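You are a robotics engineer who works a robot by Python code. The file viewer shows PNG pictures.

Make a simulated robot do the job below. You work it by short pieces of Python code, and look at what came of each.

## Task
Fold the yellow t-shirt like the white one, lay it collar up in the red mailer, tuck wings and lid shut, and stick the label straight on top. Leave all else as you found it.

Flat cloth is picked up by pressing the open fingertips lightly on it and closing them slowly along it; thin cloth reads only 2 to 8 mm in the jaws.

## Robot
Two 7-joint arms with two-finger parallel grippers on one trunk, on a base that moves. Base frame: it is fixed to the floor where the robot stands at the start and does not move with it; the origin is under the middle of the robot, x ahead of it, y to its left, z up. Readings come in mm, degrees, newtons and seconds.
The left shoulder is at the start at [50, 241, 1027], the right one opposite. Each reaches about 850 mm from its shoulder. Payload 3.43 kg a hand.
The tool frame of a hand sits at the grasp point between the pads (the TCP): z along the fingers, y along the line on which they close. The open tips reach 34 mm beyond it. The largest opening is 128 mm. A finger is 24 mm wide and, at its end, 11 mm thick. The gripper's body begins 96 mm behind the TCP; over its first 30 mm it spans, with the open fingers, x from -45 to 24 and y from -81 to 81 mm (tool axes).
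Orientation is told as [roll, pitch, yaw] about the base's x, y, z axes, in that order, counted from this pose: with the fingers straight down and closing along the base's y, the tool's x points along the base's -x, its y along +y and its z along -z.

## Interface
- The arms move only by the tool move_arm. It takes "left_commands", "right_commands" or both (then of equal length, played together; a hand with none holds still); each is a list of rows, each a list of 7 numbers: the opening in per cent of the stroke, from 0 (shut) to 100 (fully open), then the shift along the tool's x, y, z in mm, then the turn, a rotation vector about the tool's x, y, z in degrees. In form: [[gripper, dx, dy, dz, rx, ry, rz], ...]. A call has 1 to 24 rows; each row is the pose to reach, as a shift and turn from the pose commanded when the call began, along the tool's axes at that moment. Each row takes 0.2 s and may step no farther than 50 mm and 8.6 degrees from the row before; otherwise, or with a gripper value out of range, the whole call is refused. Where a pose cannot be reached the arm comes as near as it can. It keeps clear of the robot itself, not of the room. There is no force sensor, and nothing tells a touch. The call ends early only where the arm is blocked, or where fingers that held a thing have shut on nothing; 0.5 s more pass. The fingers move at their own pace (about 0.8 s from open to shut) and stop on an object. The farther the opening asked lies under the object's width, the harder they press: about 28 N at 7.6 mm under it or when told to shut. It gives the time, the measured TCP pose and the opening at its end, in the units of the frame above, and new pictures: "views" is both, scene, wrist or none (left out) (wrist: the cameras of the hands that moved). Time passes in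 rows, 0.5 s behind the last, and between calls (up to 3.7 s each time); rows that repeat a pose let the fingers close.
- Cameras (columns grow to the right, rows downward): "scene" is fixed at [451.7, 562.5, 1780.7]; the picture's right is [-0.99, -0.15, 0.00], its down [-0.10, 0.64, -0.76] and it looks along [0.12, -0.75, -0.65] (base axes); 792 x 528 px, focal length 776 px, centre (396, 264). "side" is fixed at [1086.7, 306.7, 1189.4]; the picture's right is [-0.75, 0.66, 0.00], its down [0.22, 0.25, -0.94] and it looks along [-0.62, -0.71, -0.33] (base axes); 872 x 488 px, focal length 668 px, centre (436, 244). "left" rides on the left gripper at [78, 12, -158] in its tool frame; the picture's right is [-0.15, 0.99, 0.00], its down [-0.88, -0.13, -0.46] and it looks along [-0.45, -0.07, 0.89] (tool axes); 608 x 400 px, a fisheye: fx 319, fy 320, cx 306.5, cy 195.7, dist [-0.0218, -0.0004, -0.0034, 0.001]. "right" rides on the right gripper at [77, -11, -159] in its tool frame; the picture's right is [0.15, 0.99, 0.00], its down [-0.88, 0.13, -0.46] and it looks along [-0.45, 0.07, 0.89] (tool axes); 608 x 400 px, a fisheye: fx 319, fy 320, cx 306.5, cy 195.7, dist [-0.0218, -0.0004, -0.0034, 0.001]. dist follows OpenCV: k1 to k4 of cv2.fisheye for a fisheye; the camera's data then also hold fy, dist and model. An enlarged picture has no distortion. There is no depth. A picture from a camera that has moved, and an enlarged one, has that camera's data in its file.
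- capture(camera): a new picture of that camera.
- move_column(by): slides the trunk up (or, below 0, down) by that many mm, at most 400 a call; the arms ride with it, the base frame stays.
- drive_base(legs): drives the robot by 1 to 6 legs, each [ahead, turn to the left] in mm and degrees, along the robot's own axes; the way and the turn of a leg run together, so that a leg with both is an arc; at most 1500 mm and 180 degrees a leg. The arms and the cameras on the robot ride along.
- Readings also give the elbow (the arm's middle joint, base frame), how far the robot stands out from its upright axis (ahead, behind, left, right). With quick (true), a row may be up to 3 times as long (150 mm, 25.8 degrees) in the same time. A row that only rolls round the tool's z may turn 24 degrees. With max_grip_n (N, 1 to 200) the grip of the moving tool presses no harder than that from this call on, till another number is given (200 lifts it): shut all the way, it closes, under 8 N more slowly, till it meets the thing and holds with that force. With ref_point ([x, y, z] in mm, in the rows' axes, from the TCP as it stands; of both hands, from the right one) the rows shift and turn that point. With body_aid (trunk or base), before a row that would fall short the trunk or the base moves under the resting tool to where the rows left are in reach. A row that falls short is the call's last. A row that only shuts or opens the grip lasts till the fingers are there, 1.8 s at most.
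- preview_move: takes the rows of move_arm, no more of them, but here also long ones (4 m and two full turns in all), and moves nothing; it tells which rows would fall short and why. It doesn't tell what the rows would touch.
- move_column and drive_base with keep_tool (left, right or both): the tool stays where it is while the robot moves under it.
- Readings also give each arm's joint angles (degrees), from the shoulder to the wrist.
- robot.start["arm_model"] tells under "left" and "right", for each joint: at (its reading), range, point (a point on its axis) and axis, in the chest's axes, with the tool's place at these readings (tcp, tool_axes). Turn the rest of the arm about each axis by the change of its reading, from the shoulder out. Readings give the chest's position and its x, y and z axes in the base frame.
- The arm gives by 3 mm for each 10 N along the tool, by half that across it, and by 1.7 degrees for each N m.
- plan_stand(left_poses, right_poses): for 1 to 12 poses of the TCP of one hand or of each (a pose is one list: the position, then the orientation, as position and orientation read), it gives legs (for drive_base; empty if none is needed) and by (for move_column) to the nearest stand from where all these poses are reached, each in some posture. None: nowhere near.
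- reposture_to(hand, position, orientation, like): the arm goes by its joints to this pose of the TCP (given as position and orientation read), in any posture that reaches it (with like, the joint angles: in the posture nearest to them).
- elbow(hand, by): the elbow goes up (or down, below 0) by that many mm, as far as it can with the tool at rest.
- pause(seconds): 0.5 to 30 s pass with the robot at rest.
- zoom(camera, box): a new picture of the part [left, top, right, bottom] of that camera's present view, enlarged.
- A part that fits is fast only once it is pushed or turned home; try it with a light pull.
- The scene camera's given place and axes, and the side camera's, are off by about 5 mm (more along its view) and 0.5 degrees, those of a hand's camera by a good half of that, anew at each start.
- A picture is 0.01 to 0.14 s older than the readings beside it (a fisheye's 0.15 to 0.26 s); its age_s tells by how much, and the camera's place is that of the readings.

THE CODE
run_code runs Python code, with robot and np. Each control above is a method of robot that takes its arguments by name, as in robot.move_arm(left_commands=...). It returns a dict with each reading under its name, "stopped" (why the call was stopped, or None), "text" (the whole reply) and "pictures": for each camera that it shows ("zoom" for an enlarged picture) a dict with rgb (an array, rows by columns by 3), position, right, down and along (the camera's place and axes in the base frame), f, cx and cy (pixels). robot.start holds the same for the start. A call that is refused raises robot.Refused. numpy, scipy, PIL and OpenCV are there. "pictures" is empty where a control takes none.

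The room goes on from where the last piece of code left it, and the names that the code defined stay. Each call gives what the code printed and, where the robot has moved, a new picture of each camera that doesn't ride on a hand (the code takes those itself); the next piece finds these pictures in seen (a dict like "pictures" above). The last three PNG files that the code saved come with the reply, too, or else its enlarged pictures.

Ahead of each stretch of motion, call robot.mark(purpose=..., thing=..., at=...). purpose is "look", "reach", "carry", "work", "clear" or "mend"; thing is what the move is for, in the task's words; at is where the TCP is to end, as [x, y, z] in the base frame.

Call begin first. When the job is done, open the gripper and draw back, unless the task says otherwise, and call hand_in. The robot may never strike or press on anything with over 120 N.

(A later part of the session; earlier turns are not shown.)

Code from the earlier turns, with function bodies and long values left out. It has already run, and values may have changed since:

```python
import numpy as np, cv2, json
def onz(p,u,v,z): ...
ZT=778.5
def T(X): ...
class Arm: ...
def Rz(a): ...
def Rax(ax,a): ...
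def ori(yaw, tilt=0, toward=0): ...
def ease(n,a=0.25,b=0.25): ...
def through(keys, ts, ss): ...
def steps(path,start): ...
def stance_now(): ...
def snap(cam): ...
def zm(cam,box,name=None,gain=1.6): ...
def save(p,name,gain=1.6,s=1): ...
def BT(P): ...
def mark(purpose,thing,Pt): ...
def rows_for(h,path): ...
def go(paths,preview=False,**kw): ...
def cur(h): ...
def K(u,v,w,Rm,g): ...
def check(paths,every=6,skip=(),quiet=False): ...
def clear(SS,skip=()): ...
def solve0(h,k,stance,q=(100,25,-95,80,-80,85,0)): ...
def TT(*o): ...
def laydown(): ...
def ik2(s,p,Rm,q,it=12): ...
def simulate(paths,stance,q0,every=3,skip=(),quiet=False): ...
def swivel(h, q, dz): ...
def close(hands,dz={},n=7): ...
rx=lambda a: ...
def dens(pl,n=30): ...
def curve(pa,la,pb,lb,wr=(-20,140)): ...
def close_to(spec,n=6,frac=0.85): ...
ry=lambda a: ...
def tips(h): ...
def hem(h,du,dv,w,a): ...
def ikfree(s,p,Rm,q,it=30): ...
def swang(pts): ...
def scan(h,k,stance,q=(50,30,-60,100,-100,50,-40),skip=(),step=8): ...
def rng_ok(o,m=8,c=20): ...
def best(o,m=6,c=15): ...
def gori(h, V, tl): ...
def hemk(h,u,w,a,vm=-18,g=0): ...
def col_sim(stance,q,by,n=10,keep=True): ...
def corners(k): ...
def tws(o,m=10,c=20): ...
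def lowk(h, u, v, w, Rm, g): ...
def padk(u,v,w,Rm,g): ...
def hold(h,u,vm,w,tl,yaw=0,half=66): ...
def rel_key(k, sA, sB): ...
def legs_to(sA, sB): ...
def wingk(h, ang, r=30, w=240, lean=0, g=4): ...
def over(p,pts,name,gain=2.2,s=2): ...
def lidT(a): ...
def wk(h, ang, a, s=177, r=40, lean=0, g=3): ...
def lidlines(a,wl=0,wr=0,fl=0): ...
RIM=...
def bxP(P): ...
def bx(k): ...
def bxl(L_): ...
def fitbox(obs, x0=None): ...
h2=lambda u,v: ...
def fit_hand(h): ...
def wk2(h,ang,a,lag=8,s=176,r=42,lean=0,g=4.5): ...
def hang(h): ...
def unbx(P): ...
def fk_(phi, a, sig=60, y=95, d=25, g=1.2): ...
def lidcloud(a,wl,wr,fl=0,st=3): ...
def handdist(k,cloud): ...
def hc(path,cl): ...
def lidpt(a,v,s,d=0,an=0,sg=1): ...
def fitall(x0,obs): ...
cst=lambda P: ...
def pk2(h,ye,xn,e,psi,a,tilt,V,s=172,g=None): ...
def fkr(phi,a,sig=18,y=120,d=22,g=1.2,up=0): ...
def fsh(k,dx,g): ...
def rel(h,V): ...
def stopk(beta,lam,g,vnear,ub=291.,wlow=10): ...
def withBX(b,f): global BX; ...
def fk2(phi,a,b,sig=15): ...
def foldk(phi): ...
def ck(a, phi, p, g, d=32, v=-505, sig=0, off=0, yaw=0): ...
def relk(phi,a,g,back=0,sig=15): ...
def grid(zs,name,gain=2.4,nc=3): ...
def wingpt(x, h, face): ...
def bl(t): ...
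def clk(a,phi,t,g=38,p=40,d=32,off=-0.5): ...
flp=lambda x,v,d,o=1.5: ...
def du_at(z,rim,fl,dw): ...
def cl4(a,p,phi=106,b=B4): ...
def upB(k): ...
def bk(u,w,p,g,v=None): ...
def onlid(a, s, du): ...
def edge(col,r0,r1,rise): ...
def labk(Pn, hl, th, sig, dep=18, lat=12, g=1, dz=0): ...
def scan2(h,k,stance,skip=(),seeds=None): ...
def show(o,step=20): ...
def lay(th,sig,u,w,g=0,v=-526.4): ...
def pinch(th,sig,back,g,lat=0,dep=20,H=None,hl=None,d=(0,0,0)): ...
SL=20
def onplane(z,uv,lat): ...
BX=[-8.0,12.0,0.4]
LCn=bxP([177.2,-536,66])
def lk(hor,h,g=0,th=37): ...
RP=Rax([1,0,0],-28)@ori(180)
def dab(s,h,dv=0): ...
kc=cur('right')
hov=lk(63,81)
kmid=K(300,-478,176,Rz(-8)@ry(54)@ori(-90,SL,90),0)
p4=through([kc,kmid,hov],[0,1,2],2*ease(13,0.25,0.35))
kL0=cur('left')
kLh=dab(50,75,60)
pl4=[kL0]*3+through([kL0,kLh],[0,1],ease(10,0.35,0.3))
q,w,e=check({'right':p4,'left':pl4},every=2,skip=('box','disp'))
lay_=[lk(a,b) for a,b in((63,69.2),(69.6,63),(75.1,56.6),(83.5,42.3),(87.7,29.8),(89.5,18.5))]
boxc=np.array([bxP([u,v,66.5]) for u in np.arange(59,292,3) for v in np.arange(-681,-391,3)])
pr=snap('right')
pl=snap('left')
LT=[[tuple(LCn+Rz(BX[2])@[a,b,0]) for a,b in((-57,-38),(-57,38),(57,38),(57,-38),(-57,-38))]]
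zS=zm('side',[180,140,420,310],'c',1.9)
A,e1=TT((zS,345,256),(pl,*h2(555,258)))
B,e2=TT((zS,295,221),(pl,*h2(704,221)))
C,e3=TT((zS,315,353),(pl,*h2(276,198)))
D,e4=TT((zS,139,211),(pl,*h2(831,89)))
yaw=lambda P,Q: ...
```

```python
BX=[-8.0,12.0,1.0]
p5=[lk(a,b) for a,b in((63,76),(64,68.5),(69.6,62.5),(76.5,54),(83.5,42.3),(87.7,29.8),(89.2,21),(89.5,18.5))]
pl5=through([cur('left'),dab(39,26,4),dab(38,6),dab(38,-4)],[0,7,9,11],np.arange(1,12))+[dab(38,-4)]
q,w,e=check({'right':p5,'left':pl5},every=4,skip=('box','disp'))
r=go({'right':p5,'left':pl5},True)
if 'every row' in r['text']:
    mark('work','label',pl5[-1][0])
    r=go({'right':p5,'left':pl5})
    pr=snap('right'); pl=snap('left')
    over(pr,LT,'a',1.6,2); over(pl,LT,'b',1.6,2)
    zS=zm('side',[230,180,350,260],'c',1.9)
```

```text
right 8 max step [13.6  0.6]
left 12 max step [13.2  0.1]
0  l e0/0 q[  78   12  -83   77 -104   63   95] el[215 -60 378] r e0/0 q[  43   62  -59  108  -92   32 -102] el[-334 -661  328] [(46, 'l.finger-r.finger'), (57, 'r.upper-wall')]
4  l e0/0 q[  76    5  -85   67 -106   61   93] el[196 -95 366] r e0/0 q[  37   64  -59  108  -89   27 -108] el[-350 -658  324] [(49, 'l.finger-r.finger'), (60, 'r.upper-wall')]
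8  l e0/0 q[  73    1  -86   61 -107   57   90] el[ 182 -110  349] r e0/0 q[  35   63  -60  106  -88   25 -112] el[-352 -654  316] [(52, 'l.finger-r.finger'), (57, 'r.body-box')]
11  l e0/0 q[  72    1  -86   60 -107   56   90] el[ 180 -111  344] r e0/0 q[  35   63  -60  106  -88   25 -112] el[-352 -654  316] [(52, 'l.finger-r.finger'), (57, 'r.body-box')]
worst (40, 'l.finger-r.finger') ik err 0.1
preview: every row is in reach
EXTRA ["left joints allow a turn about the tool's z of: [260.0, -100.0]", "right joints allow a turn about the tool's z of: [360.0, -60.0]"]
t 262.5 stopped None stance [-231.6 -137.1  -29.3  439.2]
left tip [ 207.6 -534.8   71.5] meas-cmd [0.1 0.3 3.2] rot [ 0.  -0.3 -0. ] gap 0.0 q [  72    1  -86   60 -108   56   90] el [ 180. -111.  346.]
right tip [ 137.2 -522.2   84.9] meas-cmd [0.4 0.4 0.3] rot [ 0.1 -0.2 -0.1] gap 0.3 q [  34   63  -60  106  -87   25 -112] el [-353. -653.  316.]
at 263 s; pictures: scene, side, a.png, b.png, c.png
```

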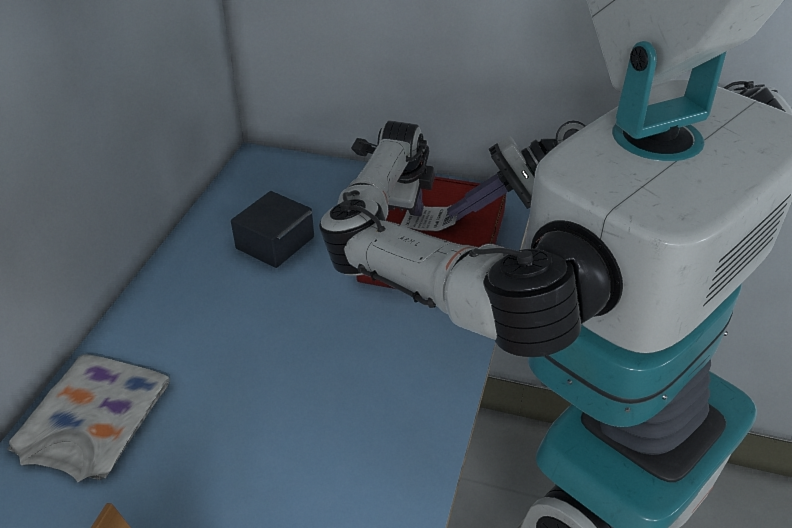

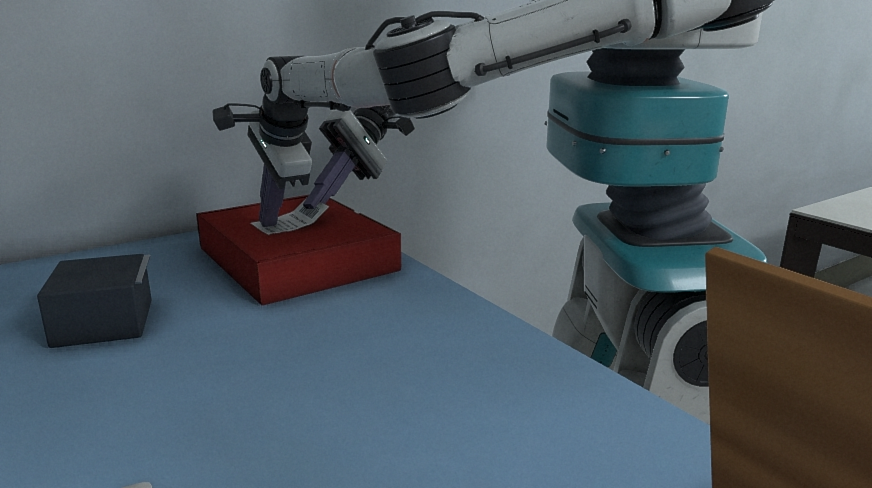

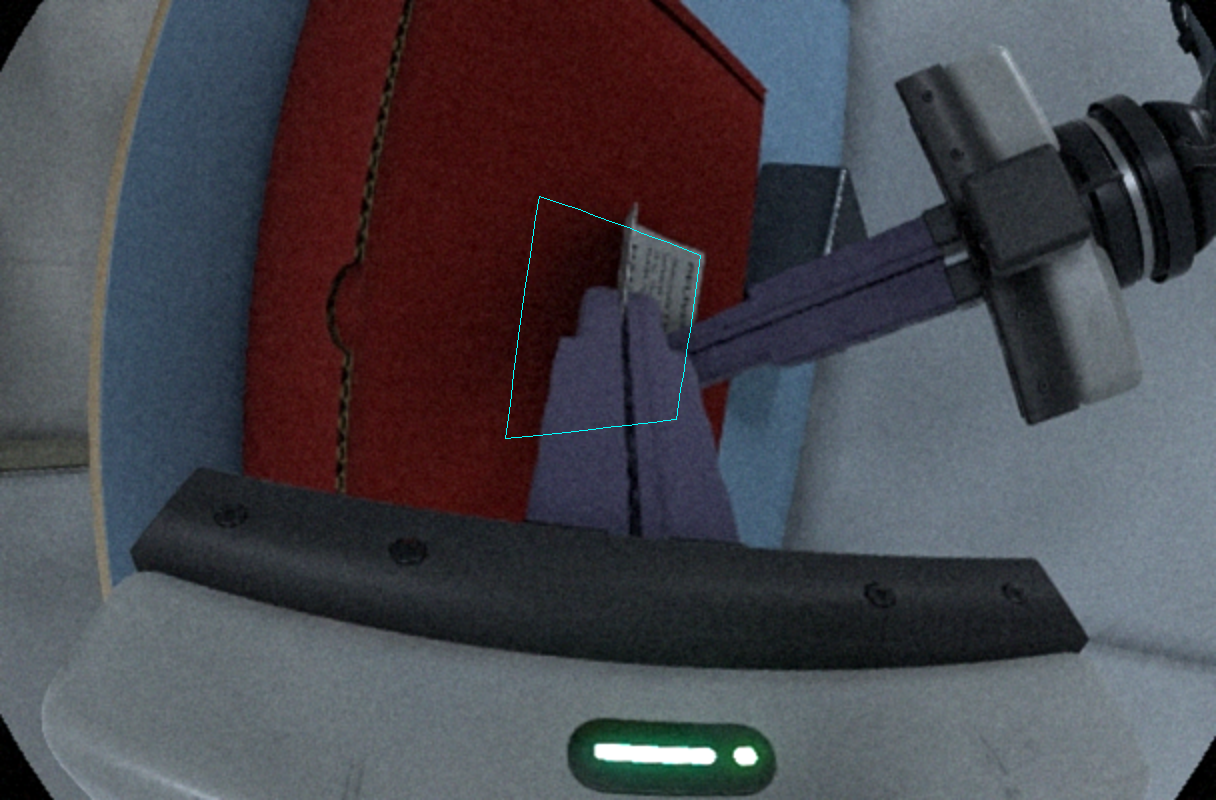

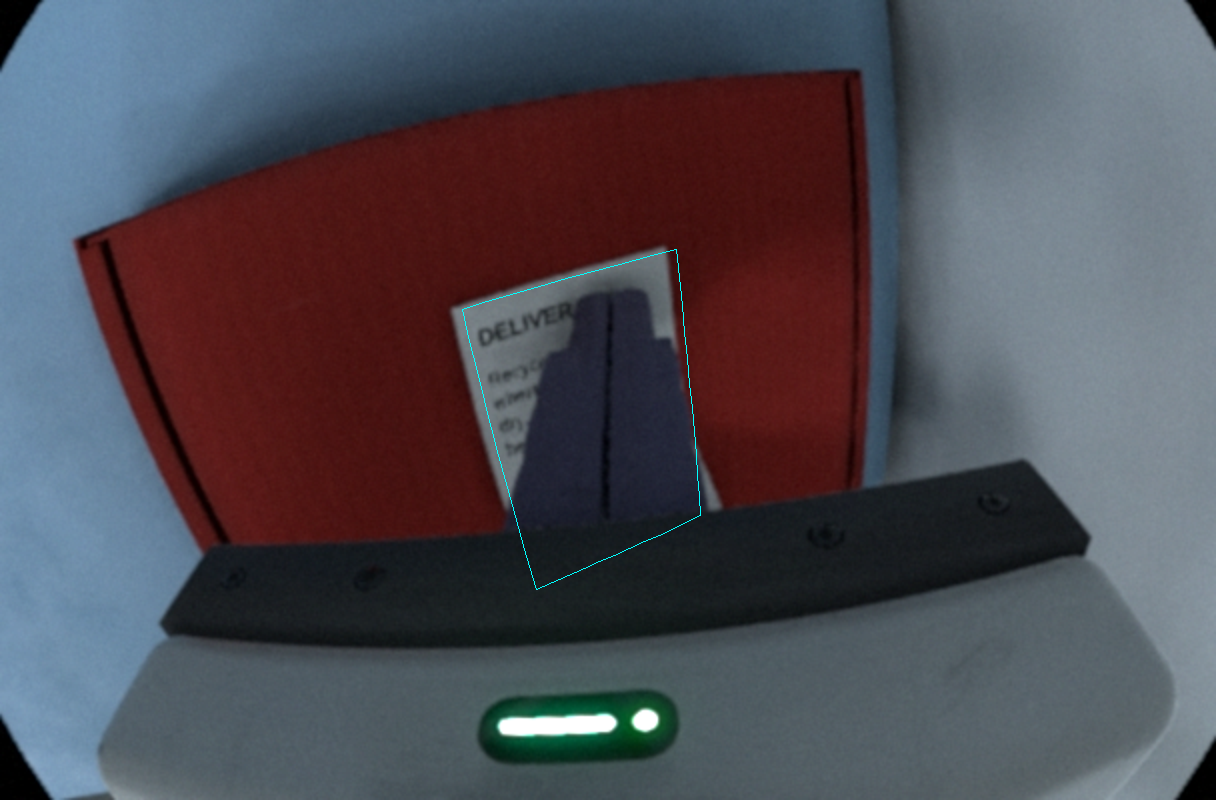

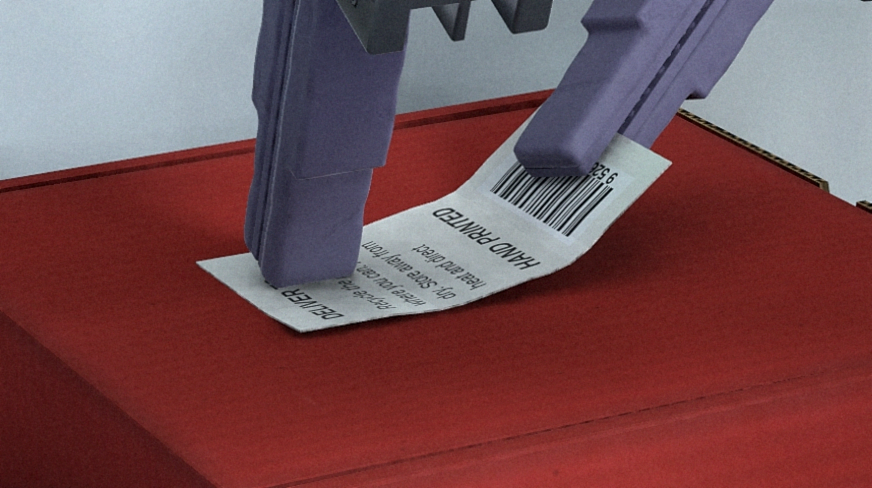

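```python
zS=zm('side',[246,210,300,242],'a',2.2); zL=zm('left',[215,105,350,200],'b',2.2); zR=zm('right',[305,100,365,170],'c',2.0)
```

```text
at 263 s; pictures: a.png, b.png, c.png
```

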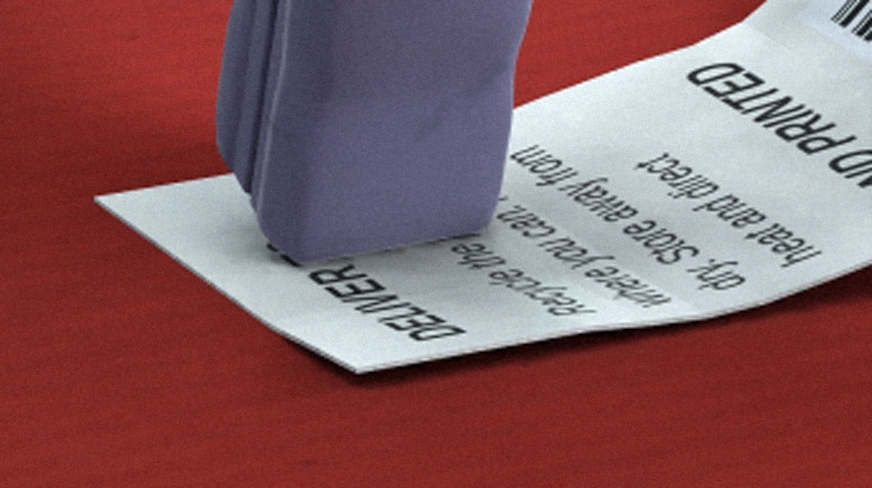

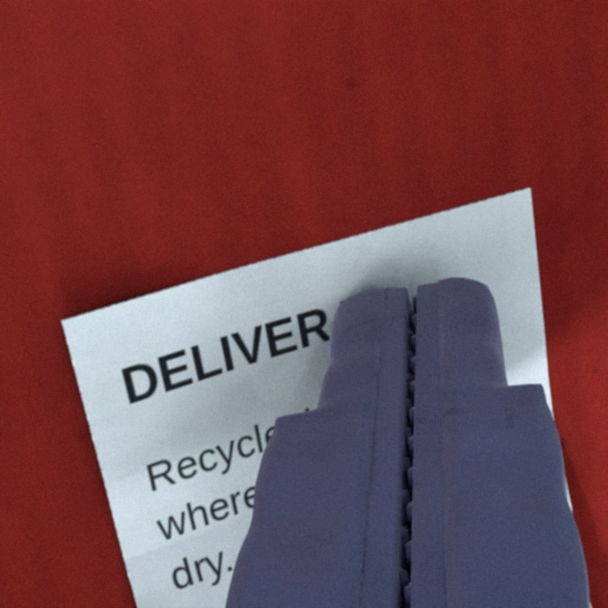

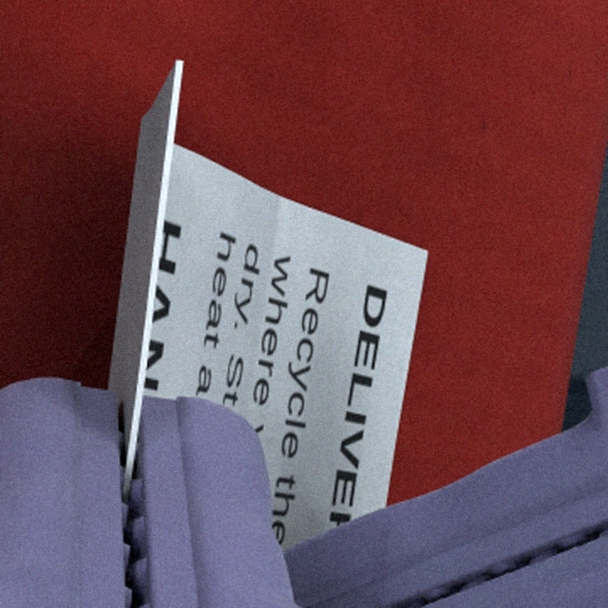

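```python
kc=cur('right'); z_=kc[1][:,2]; e_=kc[1][:,1]*np.sign(kc[1][2,1])
k0=(kc[0],kc[1],14); k1=(kc[0]-30*z_+e_*1.5,kc[1],14)
kE=K(48,-545,178,ry(47)@ori(-90,14,90),70)
p6=[k0]+through([k0,k1,kE],[0,3,8],8*ease(9,0.25,0.3))
q,w,e=check({'right':p6},every=3,skip=('box','disp'))
print([round(min(handdist(k,boxc)),1) for k in p6],[round(k[2]) for k in p6])
r=go({'right':p6},True)
if 'every row' in r['text']:
    mark('clear','label',p6[-1][0])
    r=go({'right':p6})
    pr=snap('right'); over(pr,LT,'a',1.6,2)
    zS=zm('side',[240,195,340,250],'c',2.1)
```

```text
right 10 max step [26.1  2.1]
0  r e0/0 q[  34   63  -60  106  -87   25 -112] el[-352 -653  316] [(47, 'l.finger-r.finger'), (57, 'r.body-box')]
3  r e0/0 q[  33   67  -58  108  -83   25 -115] el[-369 -656  330] [(62, 'r.upper-wall'), (64, 'l.finger-r.finger')]
6  r e0/0 q[ 36  78 -58 120 -92  27 -98] el[-403 -661  380] [(57, 'r.upper-wall'), (83, 'l.body-box')]
9  r e0/0 q[ 38  88 -55 129 -93  30 -90] el[-433 -655  423] [(63, 'r.upper-wall'), (83, 'l.body-box')]
worst (47, 'l.finger-r.finger') ik err 0.0
[np.float64(-0.3), np.float64(1.2), np.float64(5.0), np.float64(12.8), np.float64(22.4), np.float64(33.2), np.float64(45.9), np.float64(60.4), np.float64(74.4), np.float64(81.0)] [14, 14, 14, 14, 15, 22, 35, 52, 65, 70]
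preview: every row is in reach
EXTRA ["right joints allow a turn about the tool's z of: [260.0, -80.0]"]
t 265.5 stopped None stance [-231.4 -137.3  -29.3  439. ]
left tip [ 207.6 -534.9   70.7] meas-cmd [-0.   0.2  2.4] rot [ 0.  -0.3  0.1] gap 0.0 q [  72    1  -86   60 -108   56   90] el [ 180. -111.  346.]
right tip [  47.7 -544.1  178.1] meas-cmd [-0.3  0.8  0.1] rot [-0.   0.1  0.2] gap 70.4 q [ 37  88 -54 129 -93  30 -90] el [-433. -655.  422.]
at 265 s; pictures: scene, side, a.png, c.png
```

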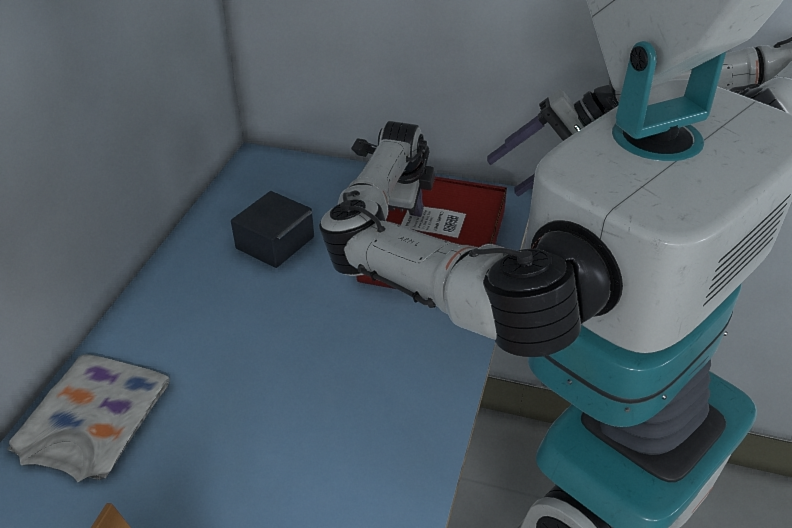

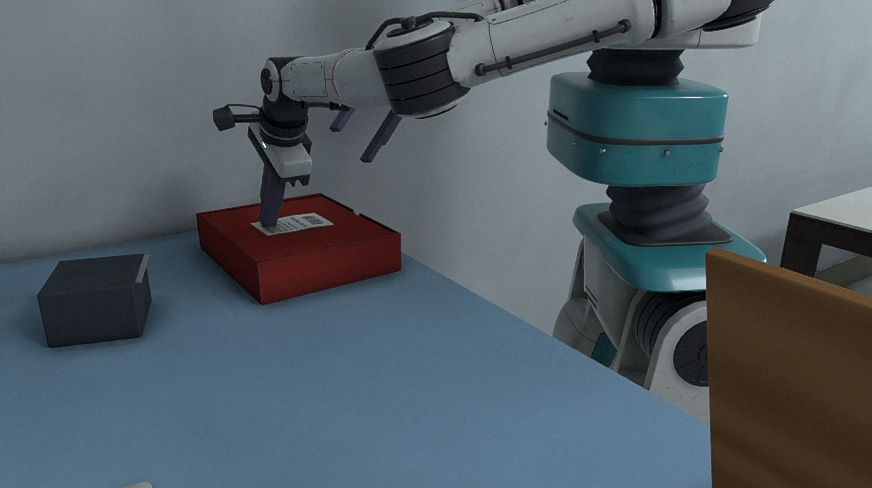

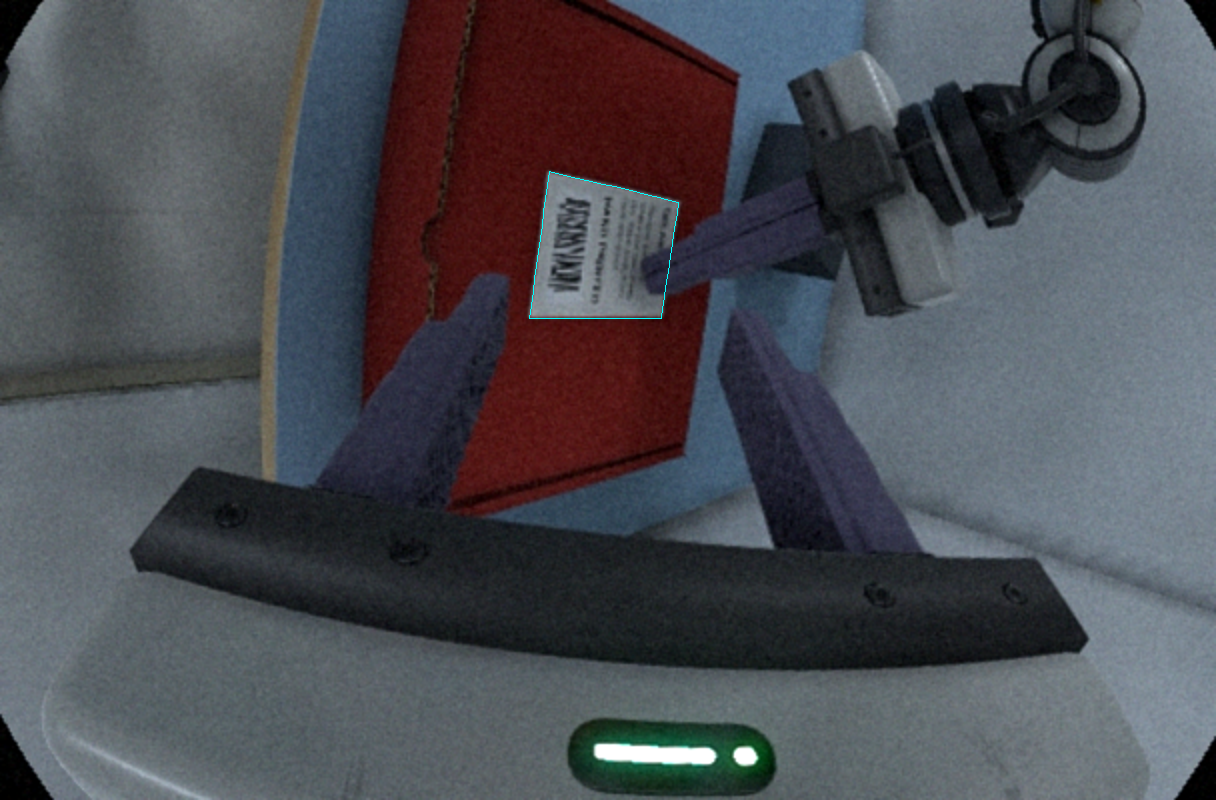

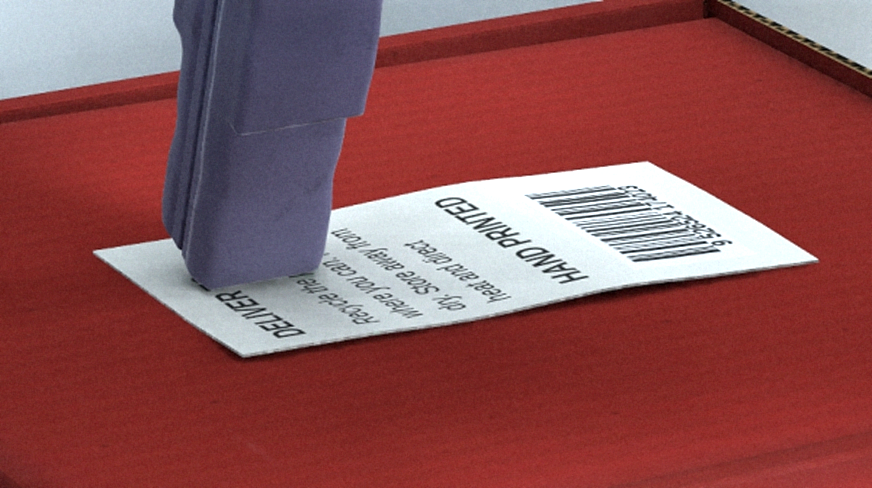

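```python
def dabs(prev,pts):
    out=[]
    for s,dv,h in pts:
        f=lambda t,hh:dab(prev[0]+(s-prev[0])*t,hh,prev[1]+(dv-prev[1])*t)
        out+=[f(0,4),f(0.4,9),f(0.9,7),f(1,0.5),f(1,h),f(1,h)]; prev=(s,dv)
    return out
pl7=dabs((38,0),[(38,26,-4.8),(0,26,-5.6),(0,-13,-5.6)])
q,w,e=check({'left':pl7},every=6,skip=('box','disp'))
r=go({'left':pl7},True)
if 'every row' in r['text']:
    mark('work','label',pl7[-1][0])
    r=go({'left':pl7})
    zS=zm('side',[240,195,340,250],'a',2.1); zR=zm('right',[255,75,355,175],'b',2.0)
```

```text
left 18 max step [19.6  0. ]
0  l e0/0 q[  73    1  -86   60 -107   57   90] el[ 181 -110  348] [(63, 'r.upper-wall'), (88, 'l.body-box')]
6  l e0/0 q[  72    6  -86   69 -109   57   93] el[196 -83 346] [(63, 'r.upper-wall'), (88, 'l.body-box')]
12  l e0/0 q[  72    6  -88   75 -113   58  102] el[194 -85 344] [(63, 'r.upper-wall'), (78, 'l.body-r.finger')]
17  l e0/0 q[  72   -2  -88   62 -111   56   96] el[ 170 -124  342] [(62, 'l.body-r.finger'), (63, 'r.upper-wall')]
worst (62, 'l.body-r.finger') ik err 0.1
preview: every row is in reach
EXTRA ["left joints allow a turn about the tool's z of: [270.0, -80.0]"]
t 269.1 stopped None stance [-231.5 -137.   -29.3  439.2]
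left tip [ 169.6 -549.1   69.9] meas-cmd [-0.2 -0.4  3.2] rot [ 0.  -0.3  0.1] gap 0.0 q [  72   -2  -87   62 -111   57   96] el [ 170. -124.  342.]
right tip [  47.8 -543.9  178.1] meas-cmd [-0.2  1.   0.1] rot [-0.   0.1  0.2] gap 70.4 q [ 37  88 -54 129 -93  30 -90] el [-433. -655.  422.]
at 269 s; pictures: scene, side, a.png, b.png
```

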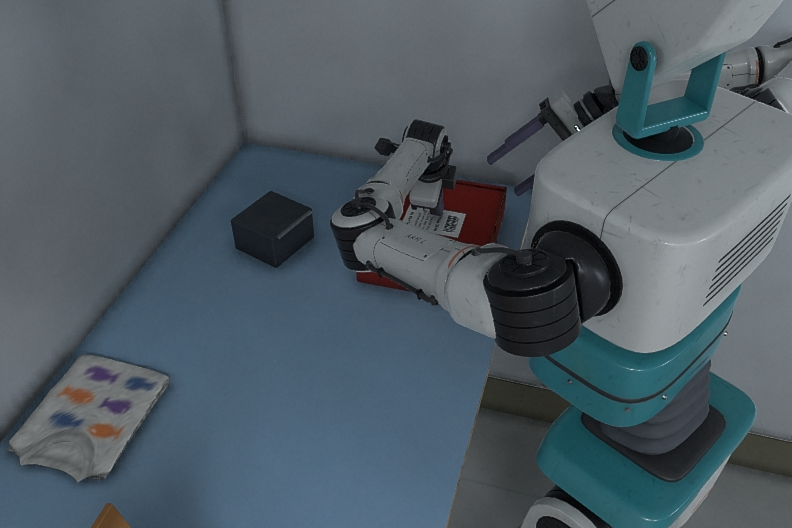

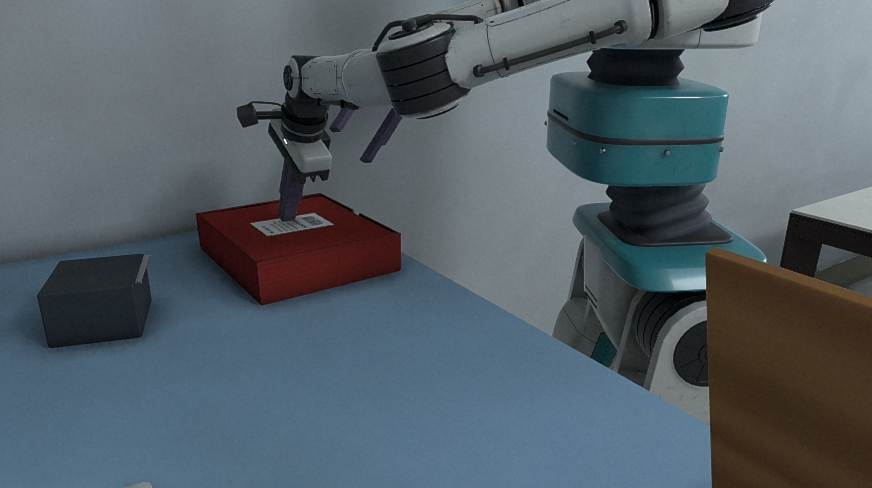

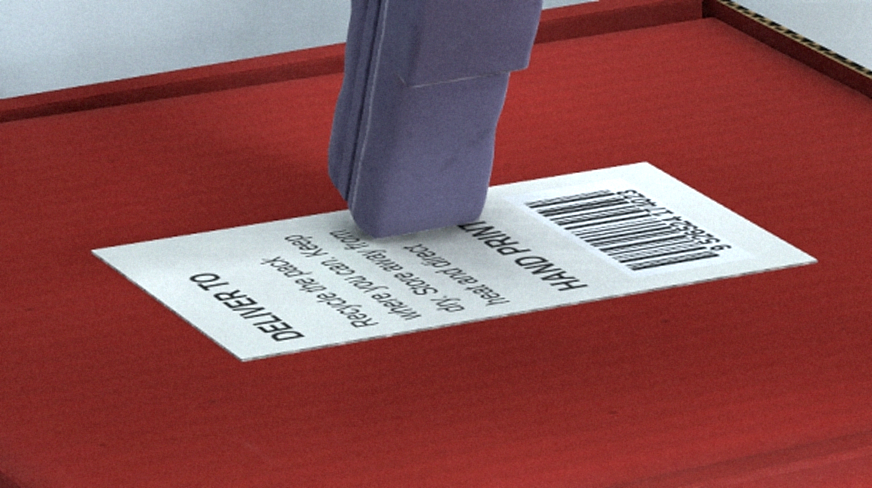

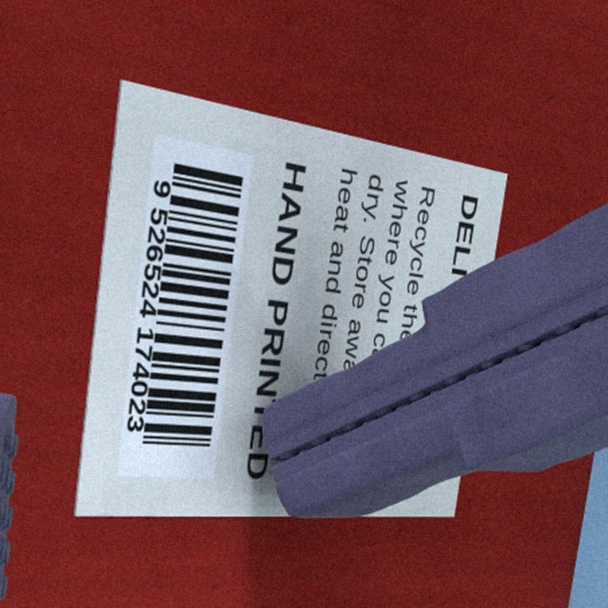

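```python
pl8=dabs((0,-13),[(-38,-13,-6.8),(-38,26,-6.8)])
q,w,e=check({'left':pl8},every=3,skip=('box','disp'))
kr=cur('right'); rc=np.array([kr[0]+kr[1]@[x,s*(35+t),z] for x in(-12,0,12) for s in(-1,1) for t in(0,11) for z in np.arange(-96,35,5)])
print([np.round(min(handdist(k,rc))) for k in pl8])
r=go({'left':pl8},True)
```

```text
left 12 max step [19.6  0. ]
0  l e0/0 q[  72   -2  -87   63 -111   57   96] el[ 171 -123  345] [(63, 'r.upper-wall'), (64, 'l.body-r.finger')]
3  l e0/0 q[  71   -3  -89   68 -115   58  104] el[ 168 -126  342] [(27, 'l.body-r.finger'), (63, 'r.upper-wall')]
6  l e0/0 q[  72   -3  -88   68 -114   58  104] el[ 168 -126  343] [(28, 'l.body-r.finger'), (63, 'r.upper-wall')]
9  l e0/0 q[  71    5  -89   80 -117   59  109] el[189 -90 339] [(47, 'l.body-r.finger'), (63, 'r.upper-wall')]
11  l e0/0 q[  71    5  -90   79 -118   58  109] el[188 -91 336] [(45, 'l.body-r.finger'), (63, 'r.upper-wall')]
worst (26, 'l.body-r.finger') ik err 0.0
[np.float64(44.0), np.float64(31.0), np.float64(12.0), np.float64(7.0), np.float64(6.0), np.float64(6.0), np.float64(8.0), np.float64(14.0), np.float64(20.0), np.float64(17.0), np.float64(14.0), np.float64(14.0)]
preview: every row is in reach
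at 269 s; pictures: scene, side
```

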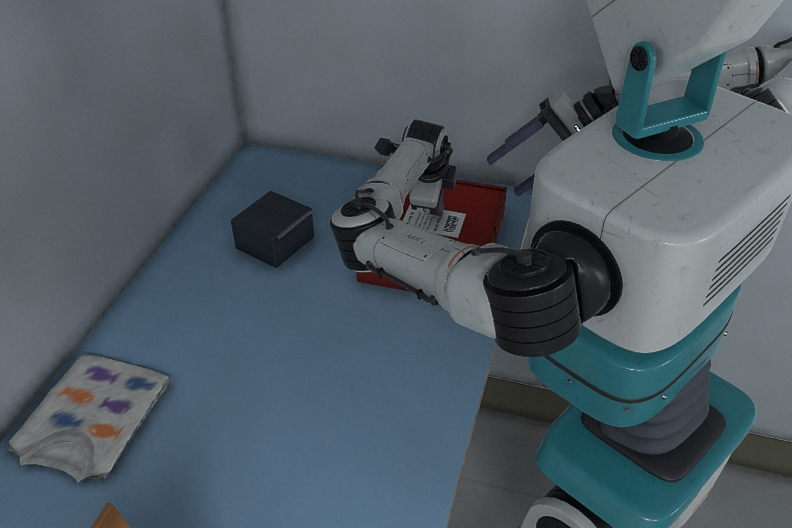

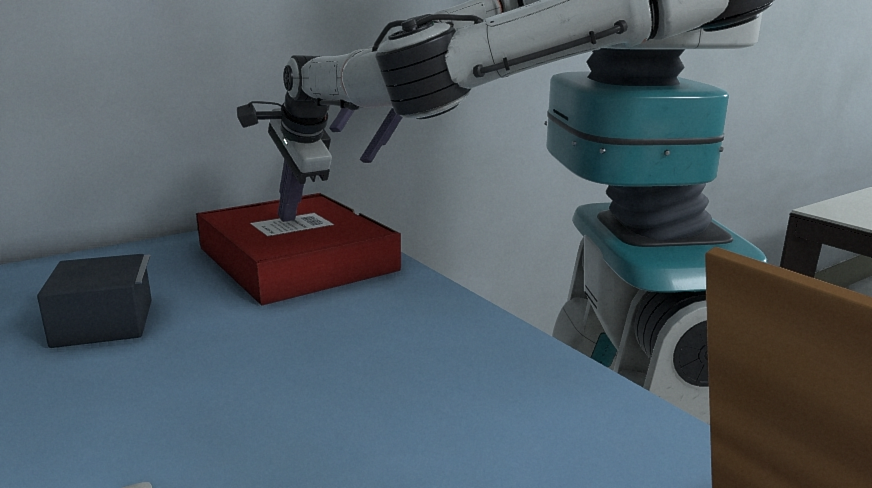

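```python
mark('work','label',pl8[-1][0])
r=go({'left':pl8})
zS=zm('side',[240,195,340,250],'a',2.1); zR=zm('right',[255,75,355,175],'b',2.0); zS2=zm('side',[290,180,410,290],'c',2.1)
```

```text
EXTRA ["left joints allow a turn about the tool's z of: [290.0, -100.0]"]
t 271.7 stopped None stance [-231.6 -136.9  -29.3  437.4]
left tip [ 131.5 -510.2   69. ] meas-cmd [0.4 0.2 3.5] rot [-0.1 -0.3  0.1] gap 0.0 q [  72    5  -91   80 -117   58  110] el [191. -91. 340.]
right tip [  47.8 -543.9  178.2] meas-cmd [-0.2  1.   0.2] rot [-0.   0.1  0.2] gap 70.4 q [ 38  88 -54 129 -93  30 -90] el [-433. -655.  422.]
at 272 s; pictures: scene, side, a.png, b.png, c.png
```

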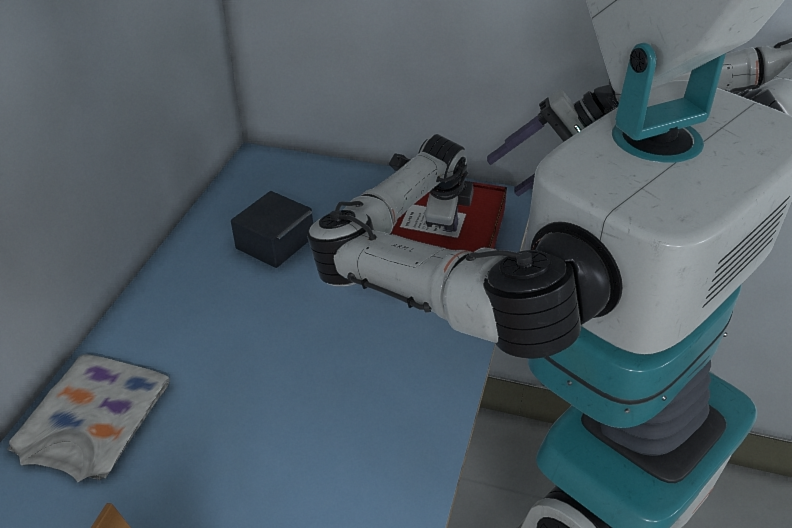

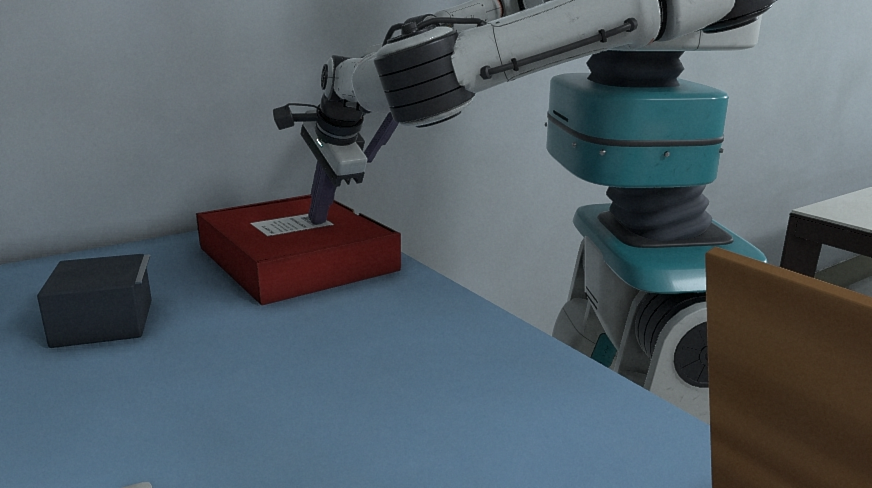

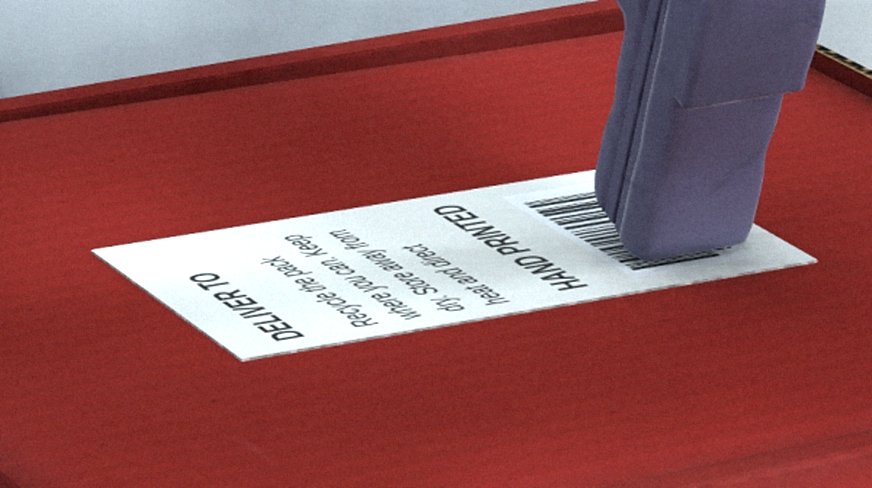

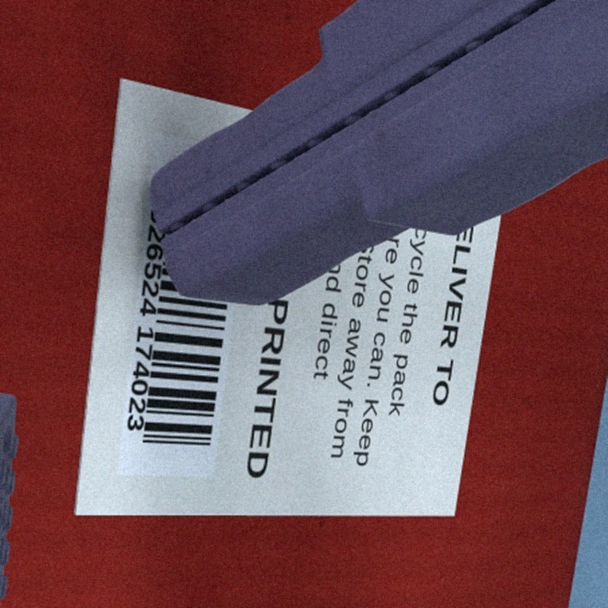

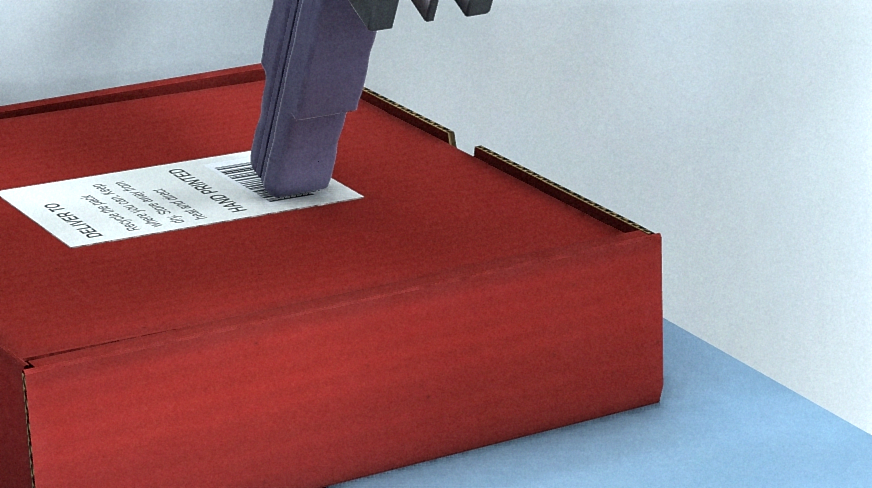

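```python
zS3=zm('side',[247,213,283,238],'a',2.1)
def trace(z,P,Q,n=24,half=7,side=1):
    from scipy.ndimage import map_coordinates
    g=z['rgb'][...,1].astype(float); P=np.array(P,float); Q=np.array(Q,float); d=(Q-P)/np.linalg.norm(Q-P); nn=np.array([-d[1],d[0]])*side; out=[]
    ts=np.linspace(0.03,0.97,n)
    for t in ts:
        s=np.arange(-half,half,0.25); pr_=np.mean([map_coordinates(g,[(P+t*(Q-P)+k*d)[1]+s*nn[1],(P+t*(Q-P)+k*d)[0]+s*nn[0]],order=1) for k in(-2,-1,0,1,2)],0)
        th=(pr_.max()+pr_.min())/2; out.append(s[np.argmax(pr_>th)] if pr_[0]<th else s[np.argmax(pr_<th)])
    out=np.array(out); c=np.polyfit(ts,out,1); return np.round(out-np.polyval(c,ts),1)
print('right edge',trace(zS,(92,250),(594,170))); print('far edge',trace(zS,(92,250),(244,360),12)); print('left edge',trace(zS,(244,360),(817,262)))
print('px per mm',zS['f']/np.linalg.norm(BT(LCn)-zS['position']))
```

```text
right edge [-0.2 -0.2  0.1  0.1 -0.2 -0.2  0.1  0.1  0.1  0.1  0.1  0.1  0.1  0.1  0.1  0.1  0.1 -0.1  0.1  0.1 -0.1 -0.1 -0.1 -0.1]
far edge [-5.5  2.   1.6  1.6  1.   0.9  0.4  0.3 -0.  -0.6 -0.9 -0.7]
left edge [-0.2  0.3 -0.   0.2  0.2 -0.1  0.1  0.1  0.  -0.3  0.2 -0.1 -0.1 -0.4 -0.2 -0.2 -0.  -0.3  0.4  0.1  0.3  0.   0.2 -0.1]
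px per mm 5.146518014642194
at 272 s; pictures: a.png
```

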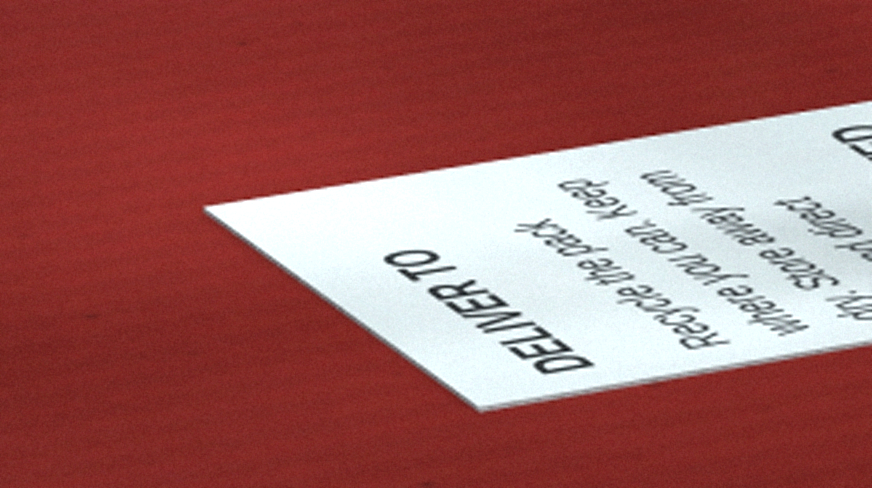

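```python
kc=cur('left'); k1=(kc[0]+[3,6,36],kc[1],0); kE=K(215,-300,225,kc[1],80)
pl9=through([kc,k1,kE],[0,2.5,8],8*ease(11,0.25,0.3))
q,w,e=check({'left':pl9},every=3,skip=('box','disp'))
print([round(min(handdist(k,boxc))) for k in pl9],[round(min(handdist(k,rc))) for k in pl9])
r=go({'left':pl9},True)
if 'every row' in r['text']:
    mark('clear','label',pl9[-1][0])
    r=go({'left':pl9})
    pr=snap('right'); pl=snap('left'); save(pr,'a',1.6,2); save(pl,'b',1.7,2)
    zS=zm('side',[180,170,420,320],'c',1.9)
```

```text
left 11 max step [53.2  0. ]
0  l e0/0 q[  72    5  -91   80 -117   58  109] el[190 -91 340] [(46, 'l.body-r.finger'), (64, 'r.upper-wall')]
3  l e0/0 q[  75    7  -89   84 -114   62  110] el[199 -84 358] [(64, 'r.upper-wall'), (65, 'l.body-r.finger')]
6  l e0/0 q[  80   22  -84  100 -108   67  110] el[231 -10 387] [(64, 'r.upper-wall'), (123, 'l.finger-r.finger')]
9  l e0/0 q[ 83  44 -78 114 -96  71 100] el[234 111 414] [(64, 'r.upper-wall'), (166, 'r.cam-trunk')]
10  l e0/0 q[ 84  47 -78 115 -95  71  99] el[231 123 417] [(64, 'r.upper-wall'), (166, 'r.cam-trunk')]
worst (46, 'l.body-r.finger') ik err 0.0
[-4, 3, 16, 32, 48, 65, 83, 105, 140, 167, 180] [15, 20, 31, 45, 67, 92, 117, 150, 188, 216, 228]
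preview: every row is in reach
Traceback (most recent call last):
  File "code193", line 8, in <module>
    r=go({'left':pl9})
  File "code23", line 15, in go
    r=robot.move_arm(**{h+'_commands':rows_for(h,paths[h]) for h in paths},**kw)
Refused: row 8 steps farther than a row can; nothing moved
at 272 s; pictures: scene, side
```

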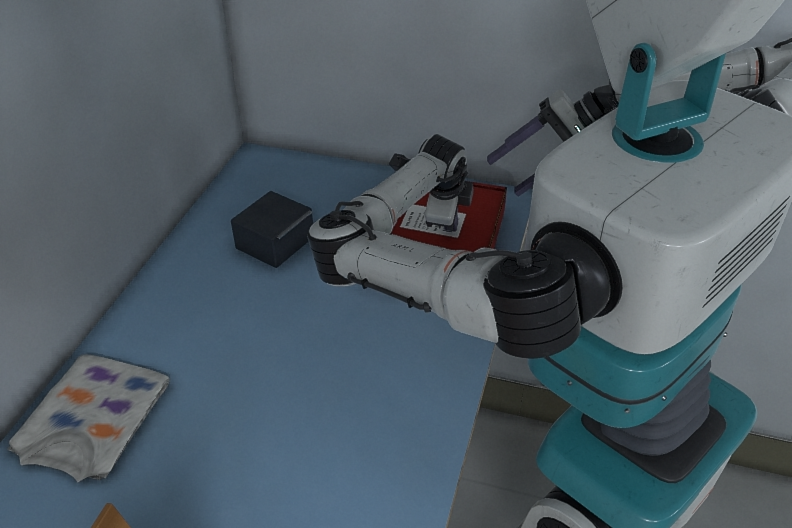

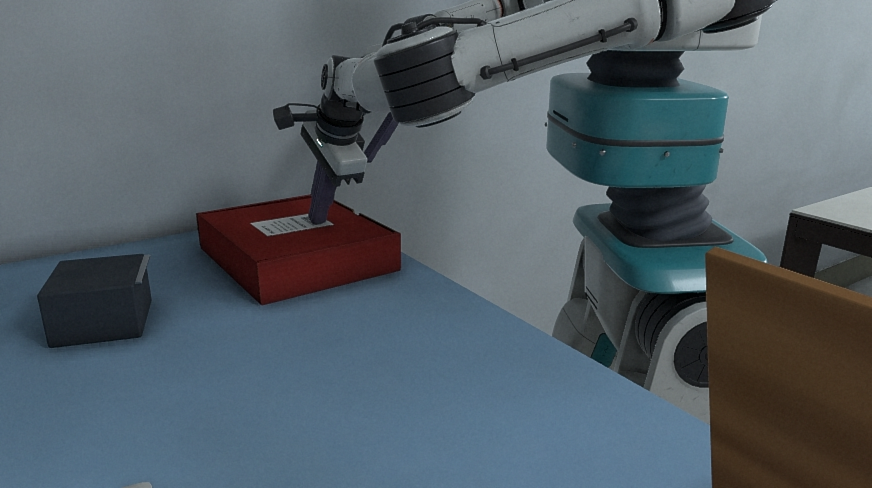

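```python
pl9=through([kc,k1,kE],[0,2.2,8],8*ease(13,0.25,0.3))
print(steps(pl9,cur('left')))
mark('clear','label',pl9[-1][0])
r=go({'left':pl9})
pr=snap('right'); pl=snap('left'); save(pr,'a',1.6,2); save(pl,'b',1.7,2)
zS=zm('side',[180,170,420,320],'c',1.9)
```

```text
(np.float64(43.90382041830429), np.float64(1.3951692559290367e-16))
EXTRA ["left joints allow a turn about the tool's z of: [270.0, -70.0]"]
t 274.8 stopped None stance [-231.2 -137.6  -29.3  438.6]
left tip [ 215.2 -300.   225.5] meas-cmd [0.1 0.  0.5] rot [-0.1 -0.2  0.1] gap 80.1 q [ 83  47 -77 116 -95  72  99] el [231. 123. 416.]
right tip [  47.9 -544.5  177.6] meas-cmd [ 0.   0.4 -0.4] rot [0.1 0.1 0.2] gap 70.4 q [ 37  88 -54 129 -93  30 -90] el [-433. -655.  422.]
at 275 s; pictures: scene, side, a.png, b.png, c.png
```

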